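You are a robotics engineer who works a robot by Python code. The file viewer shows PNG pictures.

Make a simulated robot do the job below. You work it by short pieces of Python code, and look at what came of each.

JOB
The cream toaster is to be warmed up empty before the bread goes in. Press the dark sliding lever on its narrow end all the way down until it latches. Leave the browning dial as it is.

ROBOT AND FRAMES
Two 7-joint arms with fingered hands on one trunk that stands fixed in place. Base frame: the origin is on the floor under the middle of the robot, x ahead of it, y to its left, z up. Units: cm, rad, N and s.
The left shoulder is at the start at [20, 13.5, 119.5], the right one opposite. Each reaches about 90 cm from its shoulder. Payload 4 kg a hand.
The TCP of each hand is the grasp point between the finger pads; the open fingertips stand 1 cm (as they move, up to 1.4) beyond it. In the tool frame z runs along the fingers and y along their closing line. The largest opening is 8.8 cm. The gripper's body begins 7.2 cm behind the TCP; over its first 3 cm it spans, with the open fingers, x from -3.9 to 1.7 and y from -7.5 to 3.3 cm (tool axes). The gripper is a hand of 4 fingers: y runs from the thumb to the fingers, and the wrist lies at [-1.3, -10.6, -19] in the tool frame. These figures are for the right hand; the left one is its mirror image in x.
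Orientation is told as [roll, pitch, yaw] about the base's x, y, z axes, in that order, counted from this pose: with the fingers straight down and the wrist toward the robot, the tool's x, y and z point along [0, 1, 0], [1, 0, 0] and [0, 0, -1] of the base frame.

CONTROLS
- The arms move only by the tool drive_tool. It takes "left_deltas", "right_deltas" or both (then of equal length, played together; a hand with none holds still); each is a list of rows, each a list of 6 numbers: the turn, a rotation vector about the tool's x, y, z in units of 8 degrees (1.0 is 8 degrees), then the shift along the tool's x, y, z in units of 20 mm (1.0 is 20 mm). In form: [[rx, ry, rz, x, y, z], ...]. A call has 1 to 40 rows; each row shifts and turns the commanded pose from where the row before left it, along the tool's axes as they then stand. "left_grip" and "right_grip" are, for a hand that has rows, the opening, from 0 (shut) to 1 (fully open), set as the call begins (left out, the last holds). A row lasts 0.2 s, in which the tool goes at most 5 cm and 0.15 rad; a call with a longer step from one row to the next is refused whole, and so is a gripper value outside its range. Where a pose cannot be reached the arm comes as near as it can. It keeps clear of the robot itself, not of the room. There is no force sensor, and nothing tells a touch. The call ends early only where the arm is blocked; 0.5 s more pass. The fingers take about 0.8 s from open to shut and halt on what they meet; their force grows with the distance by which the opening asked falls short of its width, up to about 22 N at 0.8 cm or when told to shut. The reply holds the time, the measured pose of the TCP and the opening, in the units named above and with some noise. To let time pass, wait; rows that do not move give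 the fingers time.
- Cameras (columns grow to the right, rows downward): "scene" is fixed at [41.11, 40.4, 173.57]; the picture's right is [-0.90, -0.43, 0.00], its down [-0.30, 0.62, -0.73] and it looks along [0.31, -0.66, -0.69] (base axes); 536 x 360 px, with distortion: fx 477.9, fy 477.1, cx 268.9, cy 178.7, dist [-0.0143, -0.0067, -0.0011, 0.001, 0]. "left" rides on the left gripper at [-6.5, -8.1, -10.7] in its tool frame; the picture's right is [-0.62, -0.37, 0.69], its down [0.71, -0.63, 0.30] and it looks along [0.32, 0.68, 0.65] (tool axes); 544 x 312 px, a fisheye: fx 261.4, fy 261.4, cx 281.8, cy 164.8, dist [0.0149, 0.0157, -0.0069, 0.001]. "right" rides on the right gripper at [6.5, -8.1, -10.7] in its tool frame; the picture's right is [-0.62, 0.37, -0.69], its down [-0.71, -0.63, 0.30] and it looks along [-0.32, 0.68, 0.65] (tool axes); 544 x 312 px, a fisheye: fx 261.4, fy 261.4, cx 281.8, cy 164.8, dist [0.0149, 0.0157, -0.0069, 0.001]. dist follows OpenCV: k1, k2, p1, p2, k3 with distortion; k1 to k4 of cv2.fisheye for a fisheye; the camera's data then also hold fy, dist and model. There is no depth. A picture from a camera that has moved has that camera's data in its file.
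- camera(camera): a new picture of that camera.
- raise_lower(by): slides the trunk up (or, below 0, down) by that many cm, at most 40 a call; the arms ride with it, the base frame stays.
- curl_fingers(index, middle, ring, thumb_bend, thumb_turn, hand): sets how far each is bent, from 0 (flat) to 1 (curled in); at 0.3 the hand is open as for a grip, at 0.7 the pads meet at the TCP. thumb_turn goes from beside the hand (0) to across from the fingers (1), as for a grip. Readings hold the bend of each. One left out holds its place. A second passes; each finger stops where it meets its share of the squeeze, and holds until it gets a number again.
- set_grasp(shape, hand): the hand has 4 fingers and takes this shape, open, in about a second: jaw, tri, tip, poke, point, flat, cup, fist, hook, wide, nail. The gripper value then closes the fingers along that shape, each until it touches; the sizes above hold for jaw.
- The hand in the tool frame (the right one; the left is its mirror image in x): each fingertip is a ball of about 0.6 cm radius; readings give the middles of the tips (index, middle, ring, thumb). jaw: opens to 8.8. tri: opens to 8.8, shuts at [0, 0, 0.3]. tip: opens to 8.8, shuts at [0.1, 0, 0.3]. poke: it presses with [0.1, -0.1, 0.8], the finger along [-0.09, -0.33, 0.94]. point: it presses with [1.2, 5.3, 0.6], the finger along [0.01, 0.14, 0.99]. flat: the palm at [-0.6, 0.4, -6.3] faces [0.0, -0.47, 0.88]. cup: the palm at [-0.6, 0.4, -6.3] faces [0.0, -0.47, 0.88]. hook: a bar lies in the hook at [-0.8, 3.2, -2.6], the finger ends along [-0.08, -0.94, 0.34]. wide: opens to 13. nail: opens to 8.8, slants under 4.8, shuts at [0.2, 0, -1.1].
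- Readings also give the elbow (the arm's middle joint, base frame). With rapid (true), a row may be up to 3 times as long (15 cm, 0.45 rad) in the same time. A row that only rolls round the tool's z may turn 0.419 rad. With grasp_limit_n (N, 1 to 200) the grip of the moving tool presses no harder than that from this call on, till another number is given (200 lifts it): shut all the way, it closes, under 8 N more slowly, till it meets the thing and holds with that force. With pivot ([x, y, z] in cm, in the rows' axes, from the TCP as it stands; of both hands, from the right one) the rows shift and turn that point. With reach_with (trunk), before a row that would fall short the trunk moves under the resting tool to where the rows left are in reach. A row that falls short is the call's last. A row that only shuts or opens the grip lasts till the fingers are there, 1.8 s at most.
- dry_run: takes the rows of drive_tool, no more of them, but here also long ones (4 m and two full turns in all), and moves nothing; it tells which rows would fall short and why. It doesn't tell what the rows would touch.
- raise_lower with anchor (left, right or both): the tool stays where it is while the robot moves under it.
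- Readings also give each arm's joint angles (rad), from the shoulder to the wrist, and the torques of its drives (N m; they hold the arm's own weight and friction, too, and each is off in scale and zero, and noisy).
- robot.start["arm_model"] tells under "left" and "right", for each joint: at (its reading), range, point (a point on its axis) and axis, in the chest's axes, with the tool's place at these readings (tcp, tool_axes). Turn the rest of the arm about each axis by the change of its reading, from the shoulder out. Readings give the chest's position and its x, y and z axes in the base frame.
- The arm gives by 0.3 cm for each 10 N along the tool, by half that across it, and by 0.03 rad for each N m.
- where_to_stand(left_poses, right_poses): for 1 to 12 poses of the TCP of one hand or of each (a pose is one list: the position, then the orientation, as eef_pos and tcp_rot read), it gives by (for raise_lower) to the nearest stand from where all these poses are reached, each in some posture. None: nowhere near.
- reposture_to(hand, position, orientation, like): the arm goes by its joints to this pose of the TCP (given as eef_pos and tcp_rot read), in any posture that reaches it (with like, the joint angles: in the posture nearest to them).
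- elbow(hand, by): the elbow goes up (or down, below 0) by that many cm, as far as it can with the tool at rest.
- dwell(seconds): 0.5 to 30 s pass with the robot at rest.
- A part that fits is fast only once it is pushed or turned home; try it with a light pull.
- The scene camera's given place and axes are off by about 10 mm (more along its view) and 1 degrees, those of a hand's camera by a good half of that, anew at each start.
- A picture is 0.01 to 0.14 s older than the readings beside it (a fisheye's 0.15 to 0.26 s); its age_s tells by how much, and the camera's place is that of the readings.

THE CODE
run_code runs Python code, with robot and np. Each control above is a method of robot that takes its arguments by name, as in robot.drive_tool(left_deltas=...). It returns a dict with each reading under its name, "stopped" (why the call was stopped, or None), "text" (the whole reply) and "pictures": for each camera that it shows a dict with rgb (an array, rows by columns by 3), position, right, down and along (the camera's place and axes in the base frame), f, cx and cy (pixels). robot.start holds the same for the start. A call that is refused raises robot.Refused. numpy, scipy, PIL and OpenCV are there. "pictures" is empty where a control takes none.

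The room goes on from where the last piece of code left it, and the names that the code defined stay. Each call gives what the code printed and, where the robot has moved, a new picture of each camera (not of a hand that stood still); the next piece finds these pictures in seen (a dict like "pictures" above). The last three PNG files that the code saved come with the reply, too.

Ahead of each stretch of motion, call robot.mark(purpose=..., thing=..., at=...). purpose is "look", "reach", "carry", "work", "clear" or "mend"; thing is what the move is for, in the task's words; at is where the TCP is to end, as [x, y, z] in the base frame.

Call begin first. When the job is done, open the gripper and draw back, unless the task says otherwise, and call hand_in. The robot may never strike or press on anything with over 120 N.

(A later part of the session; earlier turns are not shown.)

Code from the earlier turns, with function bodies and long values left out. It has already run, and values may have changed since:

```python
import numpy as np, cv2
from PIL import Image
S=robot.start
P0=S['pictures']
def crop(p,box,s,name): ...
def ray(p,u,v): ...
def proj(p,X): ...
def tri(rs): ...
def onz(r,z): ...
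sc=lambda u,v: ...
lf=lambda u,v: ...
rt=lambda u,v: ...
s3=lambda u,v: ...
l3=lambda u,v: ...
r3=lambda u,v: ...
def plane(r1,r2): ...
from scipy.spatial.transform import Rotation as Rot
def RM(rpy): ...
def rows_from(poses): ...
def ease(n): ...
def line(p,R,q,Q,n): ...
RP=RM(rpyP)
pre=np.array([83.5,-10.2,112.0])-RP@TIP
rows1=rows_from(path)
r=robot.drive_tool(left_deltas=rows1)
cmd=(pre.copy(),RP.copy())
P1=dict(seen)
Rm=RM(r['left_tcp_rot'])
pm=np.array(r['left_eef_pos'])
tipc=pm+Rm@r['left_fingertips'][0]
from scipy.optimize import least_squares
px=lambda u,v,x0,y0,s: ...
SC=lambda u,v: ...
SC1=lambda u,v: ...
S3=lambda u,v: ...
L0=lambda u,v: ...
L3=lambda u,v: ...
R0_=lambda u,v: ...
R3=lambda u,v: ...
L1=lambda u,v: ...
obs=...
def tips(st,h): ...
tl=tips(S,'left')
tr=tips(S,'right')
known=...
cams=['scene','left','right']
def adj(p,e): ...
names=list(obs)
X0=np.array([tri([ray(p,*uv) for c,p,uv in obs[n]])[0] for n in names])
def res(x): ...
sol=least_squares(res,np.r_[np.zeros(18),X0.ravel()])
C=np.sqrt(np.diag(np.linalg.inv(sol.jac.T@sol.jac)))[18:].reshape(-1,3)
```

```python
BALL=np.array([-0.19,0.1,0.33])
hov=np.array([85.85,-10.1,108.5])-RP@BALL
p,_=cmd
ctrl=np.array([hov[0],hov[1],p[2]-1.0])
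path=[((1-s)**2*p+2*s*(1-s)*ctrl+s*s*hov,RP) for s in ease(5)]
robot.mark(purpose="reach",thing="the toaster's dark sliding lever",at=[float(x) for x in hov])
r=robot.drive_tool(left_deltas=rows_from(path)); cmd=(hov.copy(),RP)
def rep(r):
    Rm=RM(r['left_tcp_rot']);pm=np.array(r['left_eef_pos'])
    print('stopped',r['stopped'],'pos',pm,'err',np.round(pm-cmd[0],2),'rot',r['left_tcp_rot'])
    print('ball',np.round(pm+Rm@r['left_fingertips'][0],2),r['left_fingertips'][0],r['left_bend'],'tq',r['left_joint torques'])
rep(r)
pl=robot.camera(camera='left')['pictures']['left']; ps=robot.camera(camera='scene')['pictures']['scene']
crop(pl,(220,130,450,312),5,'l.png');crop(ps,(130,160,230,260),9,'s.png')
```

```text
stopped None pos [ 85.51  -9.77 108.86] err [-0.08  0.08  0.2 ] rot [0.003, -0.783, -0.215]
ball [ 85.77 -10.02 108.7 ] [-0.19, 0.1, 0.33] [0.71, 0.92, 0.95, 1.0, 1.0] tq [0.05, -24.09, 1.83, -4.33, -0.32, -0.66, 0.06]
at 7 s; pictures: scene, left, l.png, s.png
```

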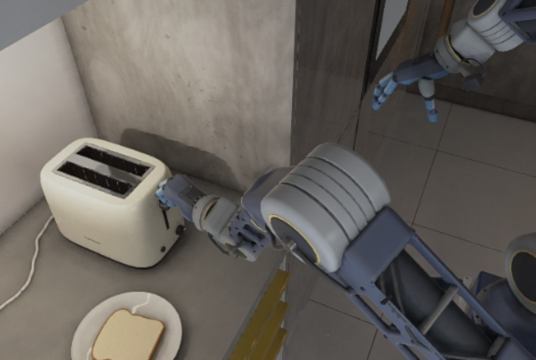

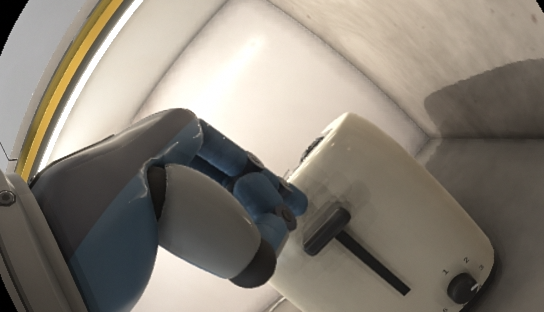

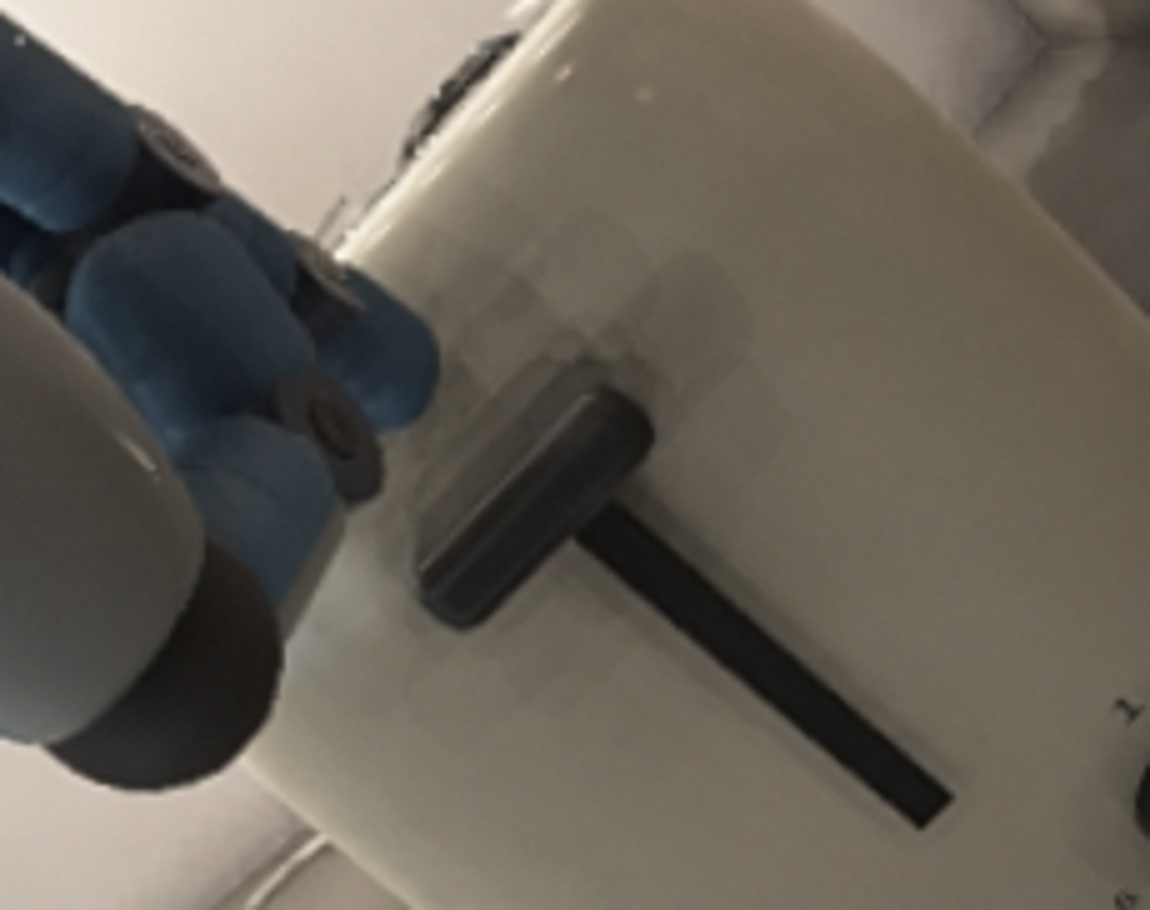

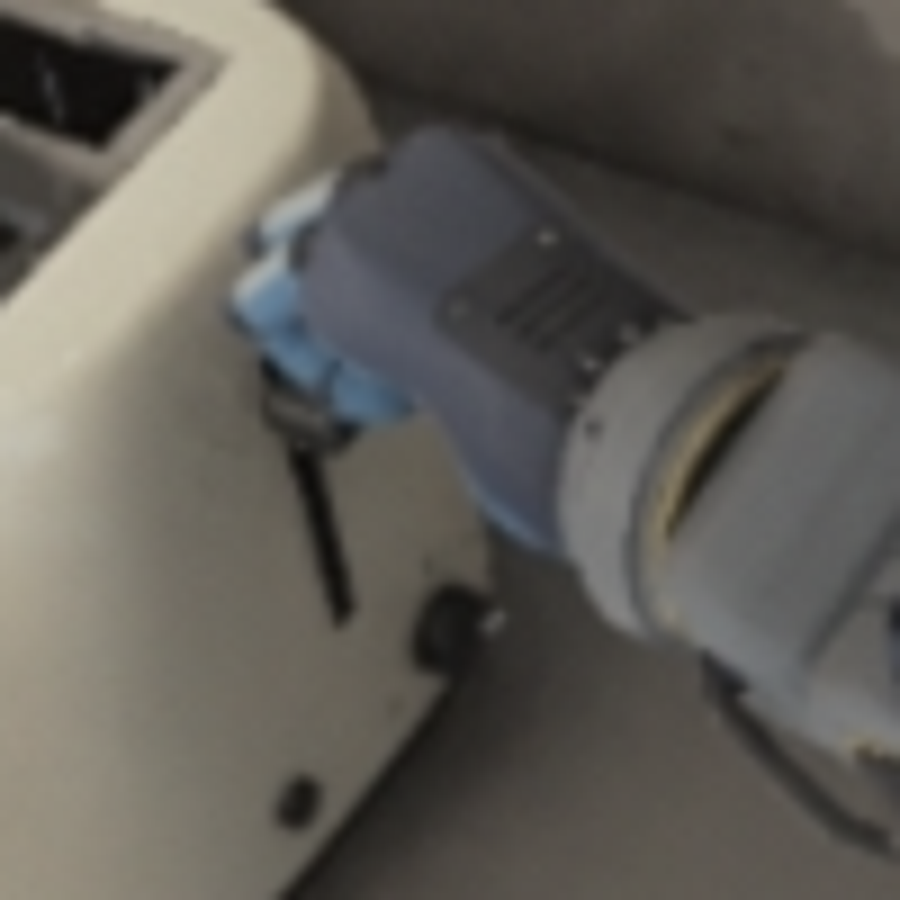

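```python
P2=pl
L2=lambda u,v:('left',P2,px(u,v,220,130,5))
obs['slot'].append(L2(937,812)); obs['lev_front_left'].append(L2(422,575)); obs['lev_front_right'].append(L2(595,393))
obs['lev_back_right'].append(L2(565,364)); obs['lev_back_left'].append(L2(420,520))
known=[(tipc,L2(383,372)[:1]+(P1['left'],L2(383,372)[2]),1.0)]+known[1:]
sol=least_squares(res,sol.x)
print(np.round(sol.x[:18].reshape(3,6),3),sol.cost)
C=np.sqrt(np.diag(np.linalg.inv(sol.jac.T@sol.jac)))[18:].reshape(-1,3)
for n,x,c in zip(names,sol.x[18:].reshape(-1,3),C):
    print(n,np.round(x,2),np.round(c,2))
print(np.round(sol.fun[18:],1))
for n in ('slot','lev_front_left','lev_front_right'): print(n,tri([ray(p,*uv) for c,p,uv in obs[n] if c=='left']))
```

```text
[[ 1.780e-01 -1.369e+00 -9.490e-01 -9.000e-03  7.000e-03 -1.000e-03]
 [-2.000e-01  1.100e-02  5.270e-01 -2.300e-02  1.200e-02 -4.000e-03]
 [-4.900e-01 -1.870e-01  5.650e-01 -5.000e-03  3.000e-03  2.000e-03]] 54.48527934836126
slot [ 87.88 -10.    97.59] [0.32 0.08 0.21]
button [87.73 -7.02 94.27] [0.36 0.14 0.31]
mark [ 86.64 -13.79  94.09] [0.35 0.09 0.3 ]
lev_front_left [ 85.88  -8.55 106.77] [0.28 0.1  0.11]
lev_front_right [ 86.08 -11.46 106.74] [0.34 0.08 0.13]
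lev_back_right [ 87.4  -11.42 106.89] [0.35 0.08 0.13]
lev_back_left [ 87.56  -8.53 106.84] [0.33 0.11 0.12]
bread [78.62  6.52 92.  ] [0.36 0.2  0.45]
[-0.   0.3  0.1  1.  -1.1  0.7  2.5  0.3 -2.4 -1.1  0.3  0.1 -0.2  0.3
  0.4 -0.1  0.2  0.7  0.2 -0.   0.7 -0.2 -0.1 -0.  -0.5  0.  -0.7 -0.3
  1.9  0.7 -1.3 -0.5 -1.  -0.5  1.8  0.7 -1.3 -0.4 -0.6 -0.5  0.6  1.4
 -0.3 -1.  -0.9  0.3  2.2  0.1 -1.7 -0.2  0.3  0.4  0.1  0.2  0.8 -0.3
 -0.9 -0.3 -1.2 -1.4 -0.1  2.   1.6  0.2  3.  -3.4  1.7  1.8 -0.6 -0.3]
slot (array([ 87.1819872 , -10.42072351,  98.69559041]), [0.56, 0.16, 0.46])
lev_front_left (array([ 85.41668348,  -9.02150751, 107.31518291]), [0.47, 0.18, 0.39])
lev_front_right (array([ 87.845961  , -11.53975374, 106.28568744]), [0.04, 0.04])
at 7 s; pictures: none, as the robot has not moved
```

```python
from PIL import ImageDraw
print({a:b for a,b in P2.items() if a in('position','right','down','along')})
ims=[robot.camera(camera='scene')['pictures']['scene'] for _ in range(6)]
ls=[robot.camera(camera='left')['pictures']['left'] for _ in range(6)]
print(np.array([p['position'] for p in ls])); print(np.array([p['along'] for p in ls]))
ps2=dict(ims[0]);ps2['rgb']=np.mean([p['rgb'] for p in ims],0)
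pl2=dict(ls[0]);pl2['rgb']=np.mean([p['rgb'] for p in ls],0)
def over(p,box,s,pts,name,e=None,gam=1):
    a=255*(np.asarray(p['rgb'],float)/255)**gam
    im=Image.fromarray(a.astype(np.uint8)).crop(box); im=im.resize((im.width*s,im.height*s),Image.LANCZOS)
    d=ImageDraw.Draw(im); q=p if e is None else adj(p,e)
    for X in pts:
        u=(proj(q,X)[0]+.5-box[:2])*s; rad=0.6*p['f']/np.linalg.norm(X-q['position'])*s
        d.ellipse([u[0]-rad,u[1]-rad,u[0]+rad,u[1]+rad],outline=(255,0,0))
    im.save(name)
r2=r
over(ps2,(140,165,220,245),12,tips(r2,'left'),'s.png',sol.x[:6],0.7)
over(P0['scene'],(140,240,280,350),8,tips(S,'left'),'s0.png',sol.x[:6],0.7)
over(P0['left'],(200,100,380,312),5,tips(S,'left'),'l0.png',sol.x[6:12],0.7)
```

```text
{'position': array([ 71.13, -13.25, 110.64]), 'right': array([ 0.0913, -0.6518, -0.7528]), 'down': array([-0.0765,  0.7492, -0.658 ]), 'along': array([0.9929, 0.1176, 0.0185])}
[[ 71.13 -13.25 110.64]
 [ 71.13 -13.25 110.64]
 [ 71.13 -13.25 110.64]
 [ 71.13 -13.25 110.64]
 [ 71.13 -13.25 110.64]
 [ 71.13 -13.25 110.64]]
[[0.9929 0.1176 0.0185]
 [0.9929 0.1176 0.0185]
 [0.9929 0.1176 0.0185]
 [0.9929 0.1176 0.0185]
 [0.9929 0.1176 0.0185]
 [0.9929 0.1176 0.0185]]
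at 7 s; pictures: s.png, s0.png, l0.png
```

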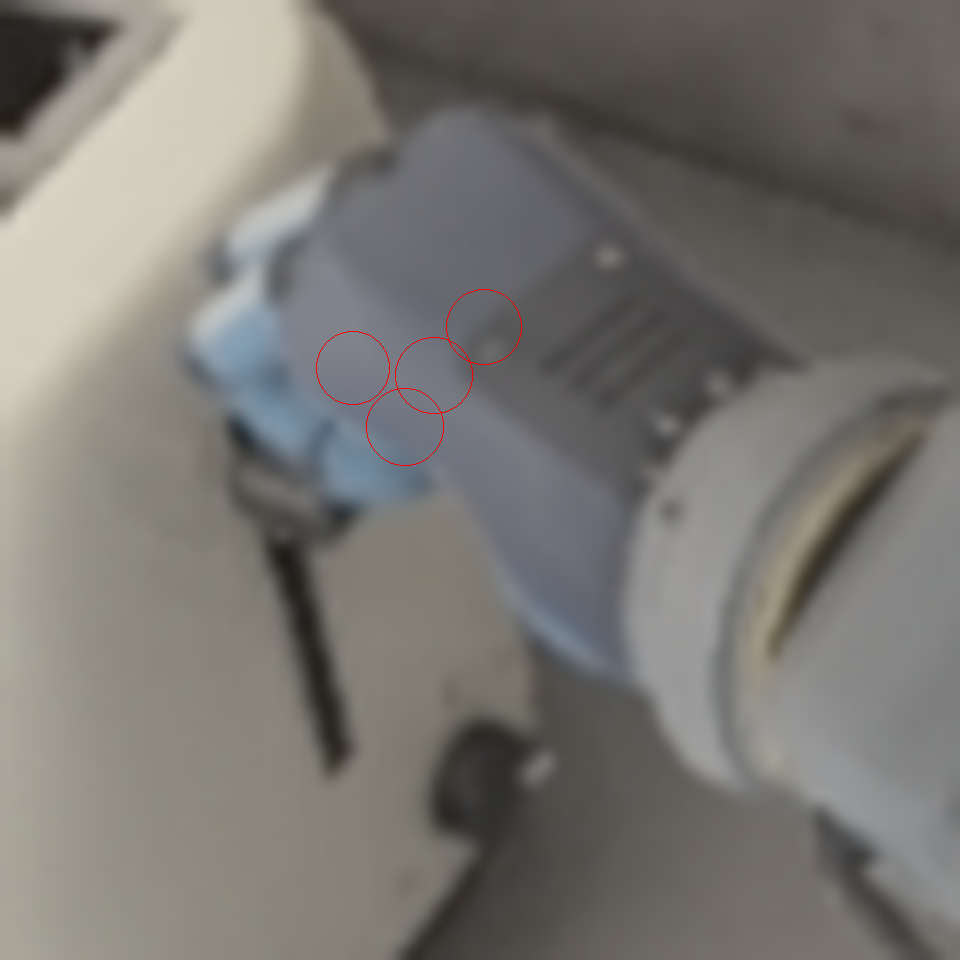

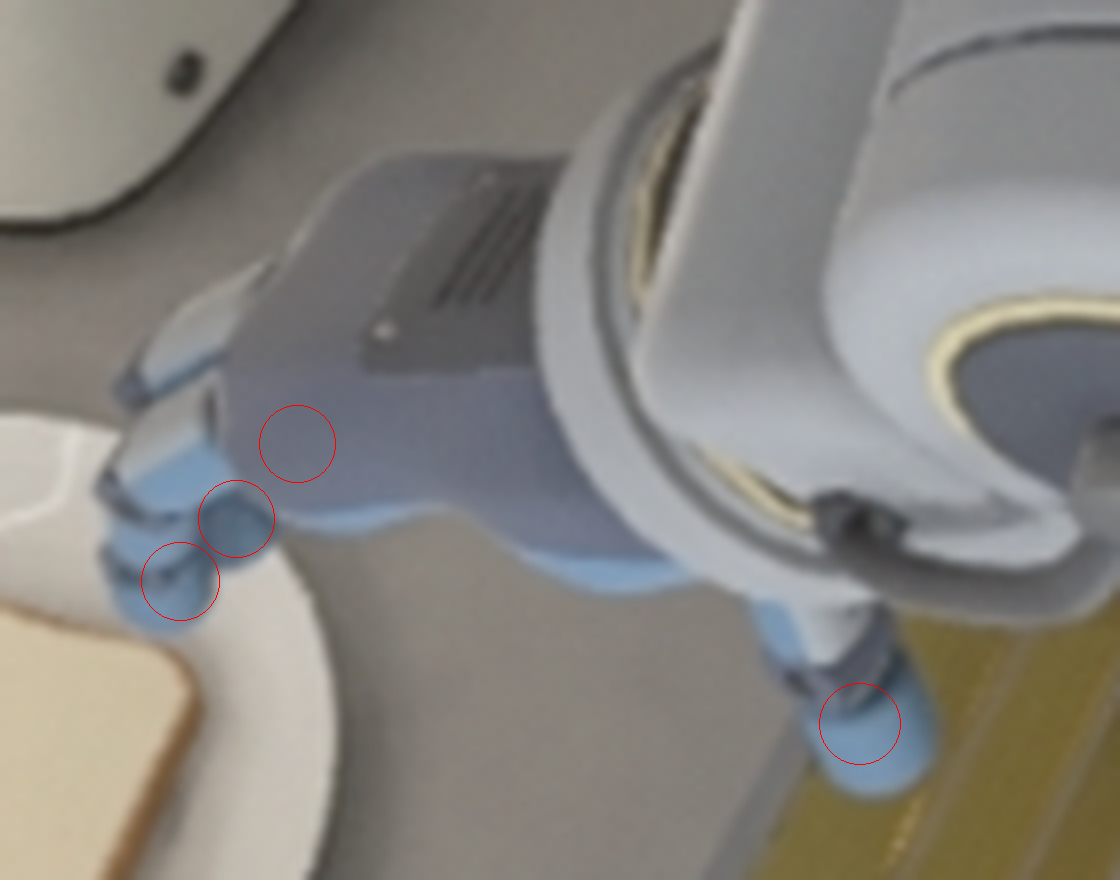

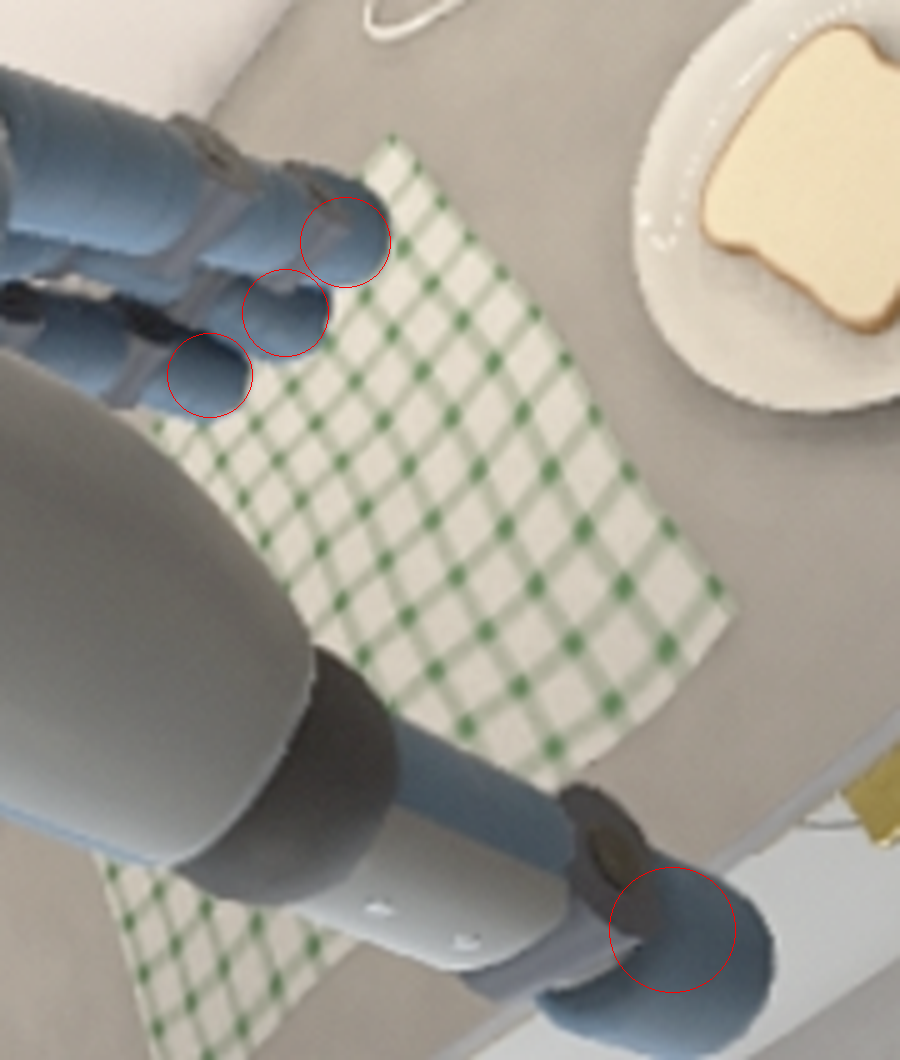

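```python
S0c=lambda u,v:('scene',P0['scene'],px(u,v,140,240,8))
S2c=lambda u,v:('scene',P0['scene'],px(u,v,140,165,12))
L0c=lambda u,v:('left',P0['left'],px(u,v,200,100,5))
t2=tips(r2,'left')
known=[(t2[0],L2(383,372),1.5),(tl[2],S0c(165,585),2),(tl[1],S0c(235,528),2),(t2[2],S2c(392,452),2),(tr[2],S3(1128,316),2),(tr[3],S3(1298,345),2.5),(tl[3],S0c(868,735),3),
 (tl[0],L0c(342,228),2),(tl[1],L0c(283,315),2),(tl[2],L0c(205,378),2),(tr[0],R3(908,480),2),(tr[2],R3(985,565),2),(tr[1],R3(935,528),2)]
poses=[(np.array(S['left_eef_pos']),RM(S['left_tcp_rot'])),(pm,Rm),(np.array(r2['left_eef_pos']),RM(r2['left_tcp_rot']))]
hand={'A':[(0,S0c(384,329)),(1,SC1(620,316)),(2,S2c(487,345))],'B':[(0,S0c(486,180)),(2,S2c(608,257))]}
pics=[P0['left'],P1['left'],P2]
N=len(names)
def res2(x):
    E={c:x[6*i:6*i+6] for i,c in enumerate(cams)};X=x[18:18+3*N].reshape(-1,3);H=x[18+3*N:24+3*N].reshape(2,3);D=x[24+3*N:].reshape(3,6);o=[]
    for c in cams:
        k=1 if c=='scene' else .55
        o+=list(E[c][:3]/(np.array([.6,.6,1.0])*k))+list(E[c][3:]/(0.012*k))
    for d in D:o+=list(d[:3]/0.06)+list(d[3:]/0.002)
    def cam(c,p):
        q=adj(p,E[c])
        for i,pp in enumerate(pics):
            if pp is p:q=adj(q,D[i])
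        return q
    for n,Xn in zip(names,X):
        for c,p,uv in obs[n]: o+=list((proj(cam(c,p),Xn)[0]-uv)/(0.6 if n in('slot','button','mark') else 1.3))
    for Xn,(c,p,uv),s in known: o+=list((proj(cam(c,p),Xn)[0]-uv)/s)
    for h,k in zip(H,hand):
        for i,(c,p,uv) in hand[k]: o+=list((proj(cam(c,p),poses[i][0]+poses[i][1]@h)[0]-uv)/0.7)
    o+=[(X[3,0]-X[4,0])/.1,(X[5,0]-X[6,0])/.1,(X[3,2]-X[4,2])/.05,(X[5,2]-X[6,2])/.05]
    return np.array(o)
s2=least_squares(res2,np.r_[sol.x,[1,0,-10,-1,0,-10],np.zeros(18)],loss='soft_l1',f_scale=1.5)
print(np.round(s2.x[:18].reshape(3,6),3),s2.cost)
C=np.sqrt(np.diag(np.linalg.inv(s2.jac.T@s2.jac)))[18:18+3*N].reshape(-1,3)
for n,x,c in zip(names,s2.x[18:18+3*N].reshape(-1,3),C): print(n,np.round(x,2),np.round(c,2))
print(np.round(s2.fun,1))
```

```text
[[ 0.09  -1.135 -0.657 -0.007  0.01  -0.   ]
 [-0.022  0.271  0.537 -0.01   0.005  0.002]
 [-0.395 -0.191  0.74  -0.    -0.     0.002]] 24.952105552537404
slot [87.51 -9.97 98.04] [0.27 0.09 0.22]
button [87.38 -6.97 94.72] [0.31 0.15 0.31]
mark [ 86.27 -13.68  94.52] [0.3  0.12 0.3 ]
lev_front_left [ 85.56  -8.61 106.89] [0.25 0.1  0.11]
lev_front_right [ 85.57 -11.45 106.89] [0.26 0.09 0.11]
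lev_back_right [ 87.05 -11.4  106.99] [0.29 0.1  0.12]
lev_back_left [ 87.07  -8.63 107.  ] [0.28 0.11 0.12]
bread [78.42  6.5  92.46] [0.37 0.21 0.5 ]
[ 0.1 -1.9 -0.7 -0.5  0.8 -0.  -0.1  0.8  1.  -1.5  0.8  0.3 -1.2 -0.6
  1.3 -0.  -0.   0.4  0.   0.2  0.  -0.4  0.2  0.2  1.7  0.6 -0.5 -0.5
  0.9 -0.2 -1.9 -0.7  0.6  0.5 -0.9  0.1  0.  -0.2  0.   0.5 -1.   0.6
  0.3 -0.1 -0.5 -0.3  0.1 -0.   0.1  0.3  0.3 -0.1  0.1  0.8  0.1 -0.3
  0.4 -0.2  0.  -0.  -0.1  0.1 -0.4 -0.1  0.5  0.2 -0.3 -0.2 -0.1 -0.1
  0.6  0.4 -0.4 -0.3 -0.4 -0.1 -0.7  0.9  0.5 -0.8  0.1  0.3  1.1 -0.1
 -0.7  0.1 -0.   0.3  0.5  0.3  0.8 -0.4 -0.   0.7  0.5 -0.1 -0.4 -0.5
  0.  -1.   2.7 -3.5 -0.2  1.7 -0.4 -0.4 -0.2  1.  -0.1 -0.5  0.1 -0.5
 -0.7  0.3 -0.4 -0.3  0.6 -0.2  0.1 -0.2 -0.5 -0.3  0.3  0.5 -0.   0.
  0.1 -0.  -0.1 -0.2 -0.  -0.1]
at 7 s; pictures: none, as the robot has not moved
```

```python
p,_=cmd
dz=[0.4,1.0,1.8,2.8,3.8,4.8,5.7,6.4,6.9,7.2]
dx=[0.3,0.45]+[0.45]*8
path=[(p,RP)]+[(p+[a,0,-b],RP) for a,b in zip(dx,dz)]
robot.mark(purpose="work",thing="the toaster's dark sliding lever",at=[float(x) for x in path[-1][0]])
r=robot.drive_tool(left_deltas=rows_from(path)); cmd=path[-1]
rep(r)
pl=robot.camera(camera='left')['pictures']['left']; ps=robot.camera(camera='scene')['pictures']['scene']
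crop(pl,(220,100,450,282),5,'l.png');crop(ps,(130,170,230,270),9,'s.png')
```

```text
stopped None pos [ 85.88  -9.86 101.54] err [-0.16 -0.01  0.08] rot [0.003, -0.783, -0.215]
ball [ 85.73 -10.21 101.14] [-0.37, -0.33, 0.23] [0.72, 0.92, 0.95, 1.0, 1.0] tq [-0.13, -25.54, 1.91, -3.63, -0.2, -0.66, 0.03]
at 9 s; pictures: scene, left, l.png, s.png
```

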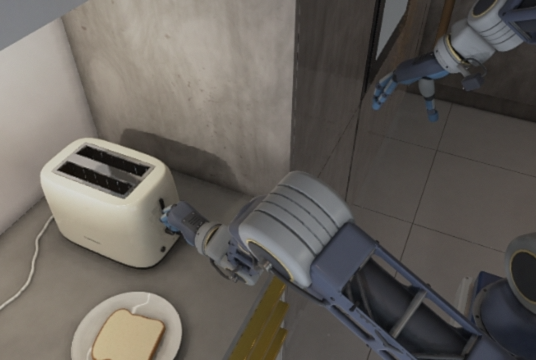

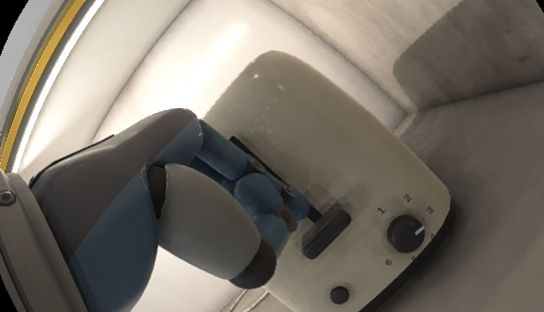

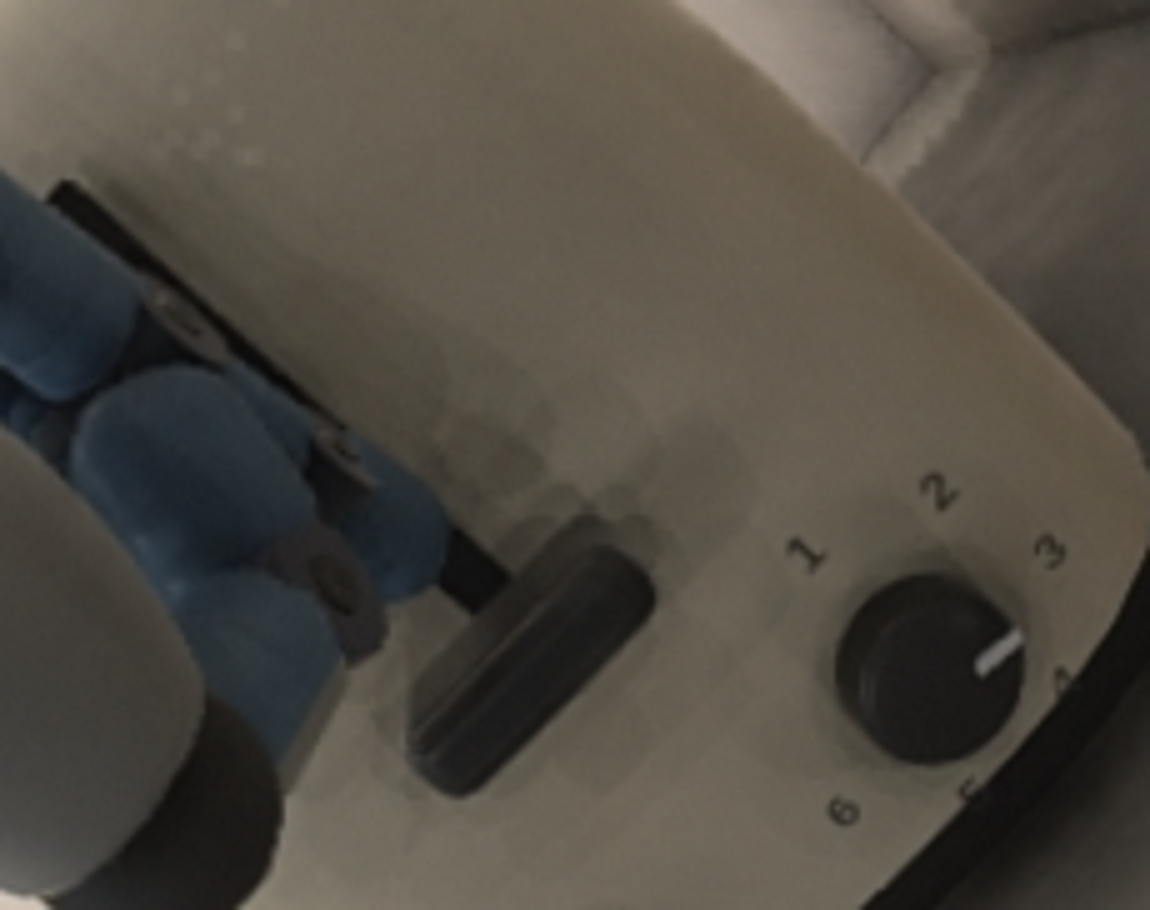

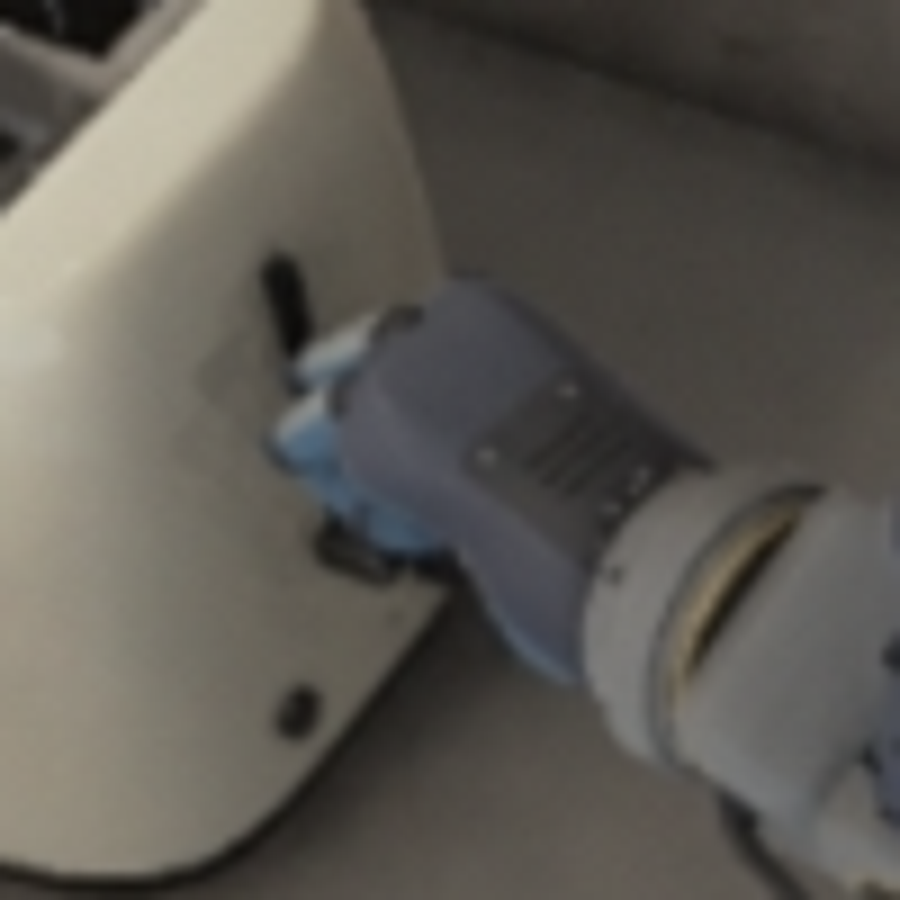

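```python
P3=pl
q=adj(P3,s2.x[6:12])
def onx(r_,x):
    o,d=r_; return o+d*(x-o[0])/d[0]
f=lambda u,v,x:np.round(onx(ray(q,*px(u,v,220,100,5)),x),2)
print('slot top',f(58,190,87.5))
print('lever front top R',f(600,545,85.56),'L',f(412,750,85.56),'front bottom R',f(655,597,85.56),'L',f(462,797,85.56))
q2=adj(P2,s2.x[6:12]); g=lambda u,v,x:np.round(onx(ray(q2,*px(u,v,220,130,5)),x),2)
print('before: top',g(595,393,85.56),'bottom',g(655,435,85.56),'slot bottom',g(937,812,87.5))
crop(ps,(40,130,200,280),6,'s.png')
```

```text
slot top [ 87.5  -10.46 106.77]
lever front top R [ 85.56 -11.74  99.57] L [85.56 -8.69 99.5 ] front bottom R [ 85.56 -11.71  98.73] L [85.56 -8.64 98.71]
before: top [ 85.56 -11.51 106.71] bottom [ 85.56 -11.6  105.86] slot bottom [ 87.5  -10.02  97.83]
at 9 s; pictures: s.png
```

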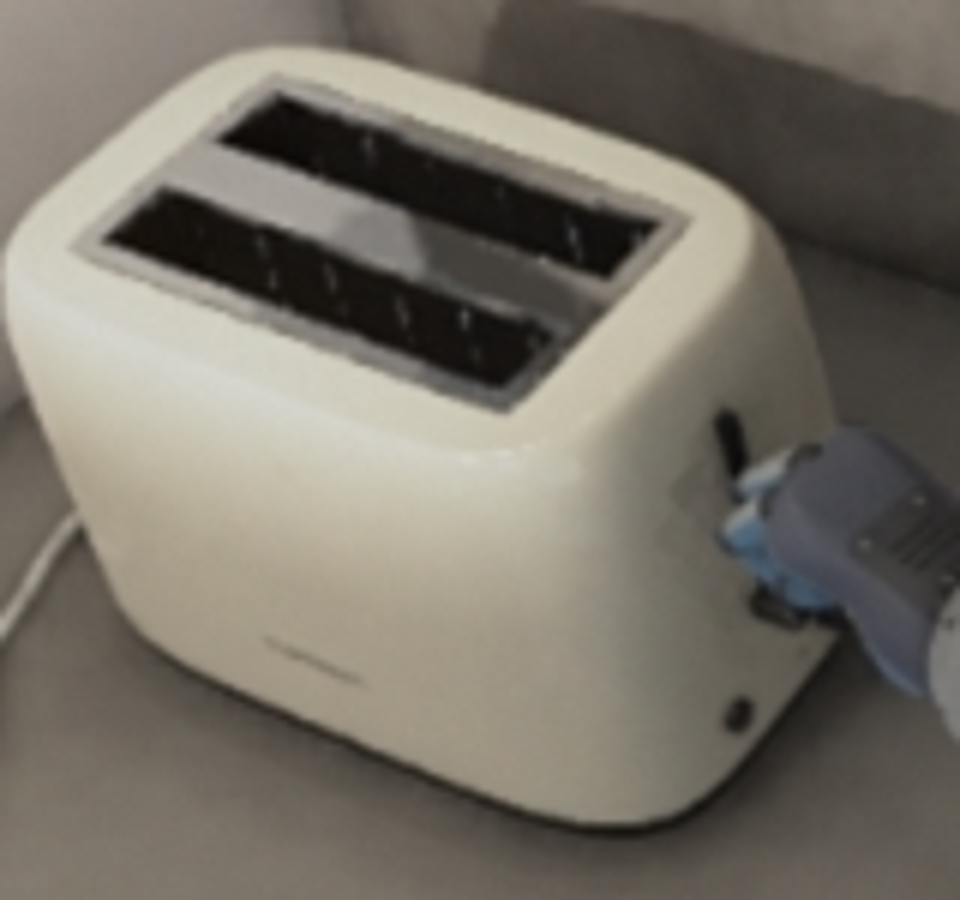

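```python
p,_=cmd
end=p+np.array([-15,3,11.])
robot.mark(purpose="clear",thing="the toaster's dark sliding lever",at=[float(x) for x in end])
path=line(p,RP,end,RP,8)
r=robot.drive_tool(left_deltas=rows_from(path)); cmd=path[-1]
r=robot.set_grasp(shape="jaw",hand="left")
rep(r); print(r['left_opening'],r['time'])
pl=robot.camera(camera='left')['pictures']['left']; ps=robot.camera(camera='scene')['pictures']['scene']
crop(pl,(230,130,460,312),5,'l.png');crop(ps,(30,120,230,290),5,'s.png')
```

```text
stopped None pos [ 71.03  -6.76 112.72] err [-0.01  0.09  0.26] rot [0.003, -0.783, -0.215]
ball [ 74.49  -8.08 115.95] [-0.55, 4.87, 0.29] [0.32, 0.36, 0.37, 0.32, 0.99] tq [0.03, -17.76, 1.26, -3.05, -0.23, -0.67, 0.03]
8.03 12.2
at 12 s; pictures: scene, left, l.png, s.png
```

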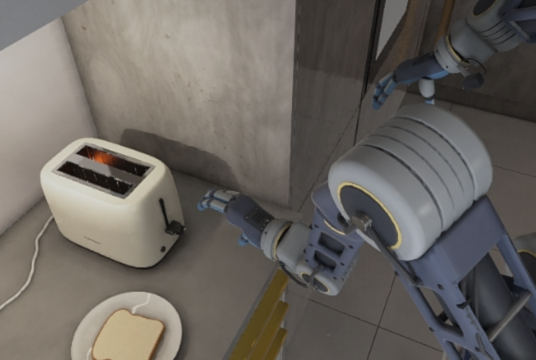

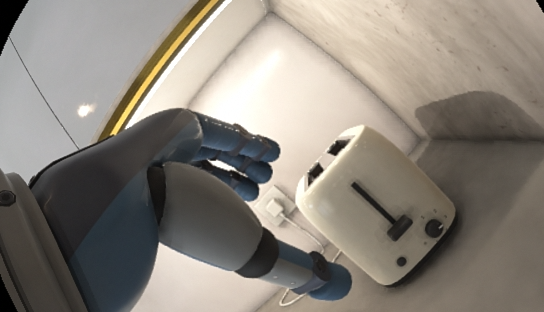

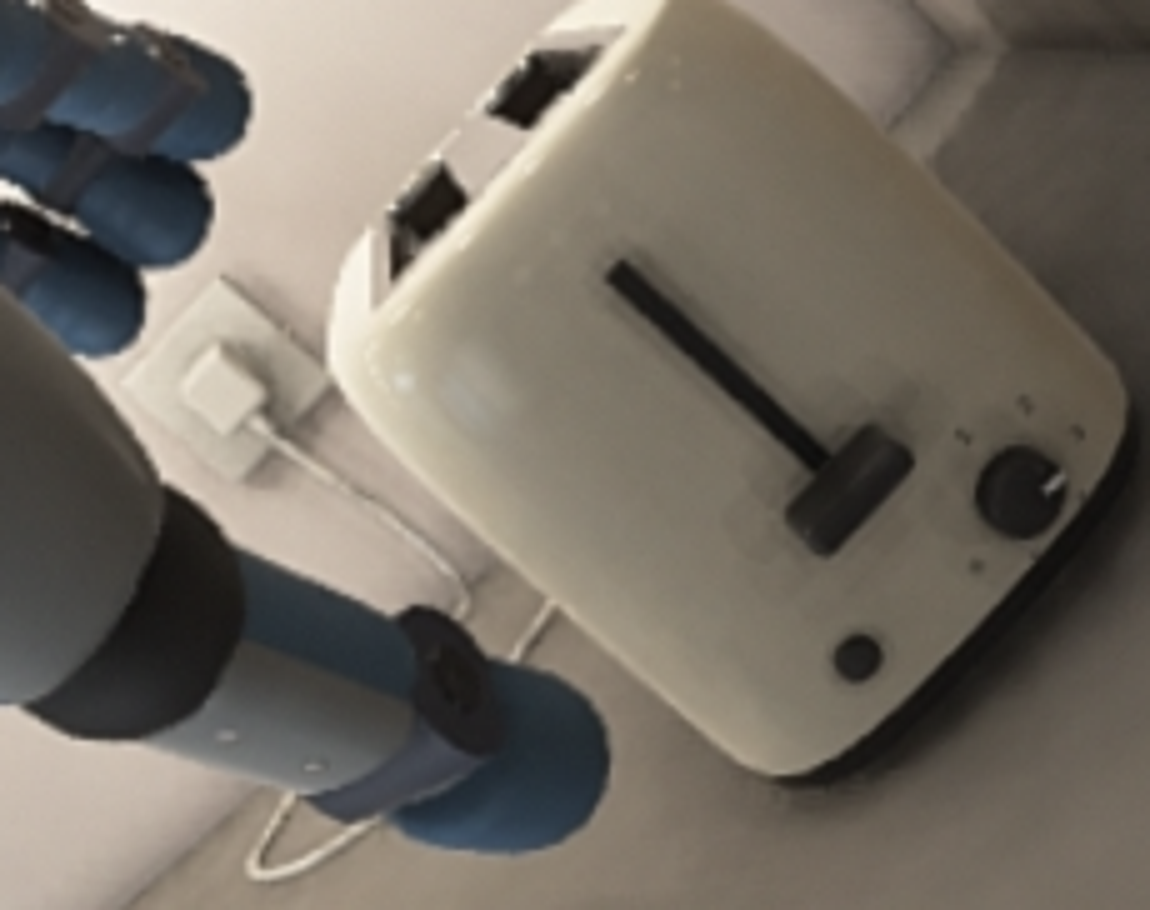

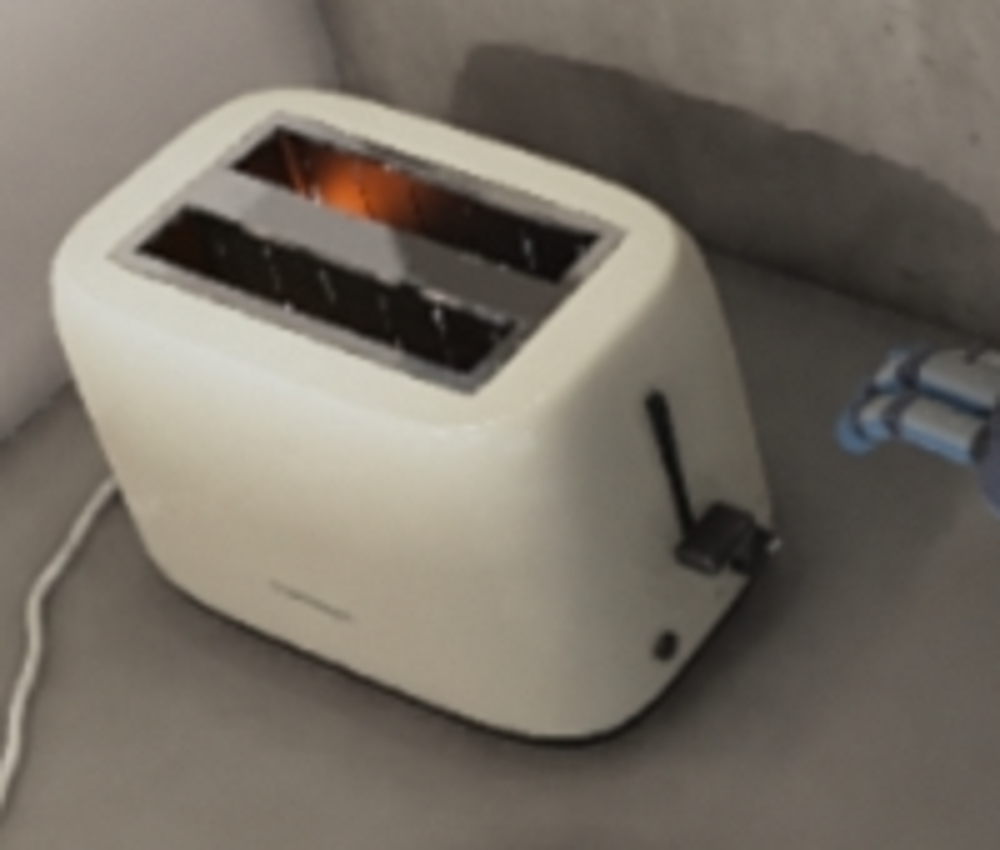

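Request:
hand_in()

```text
Handed in.
```

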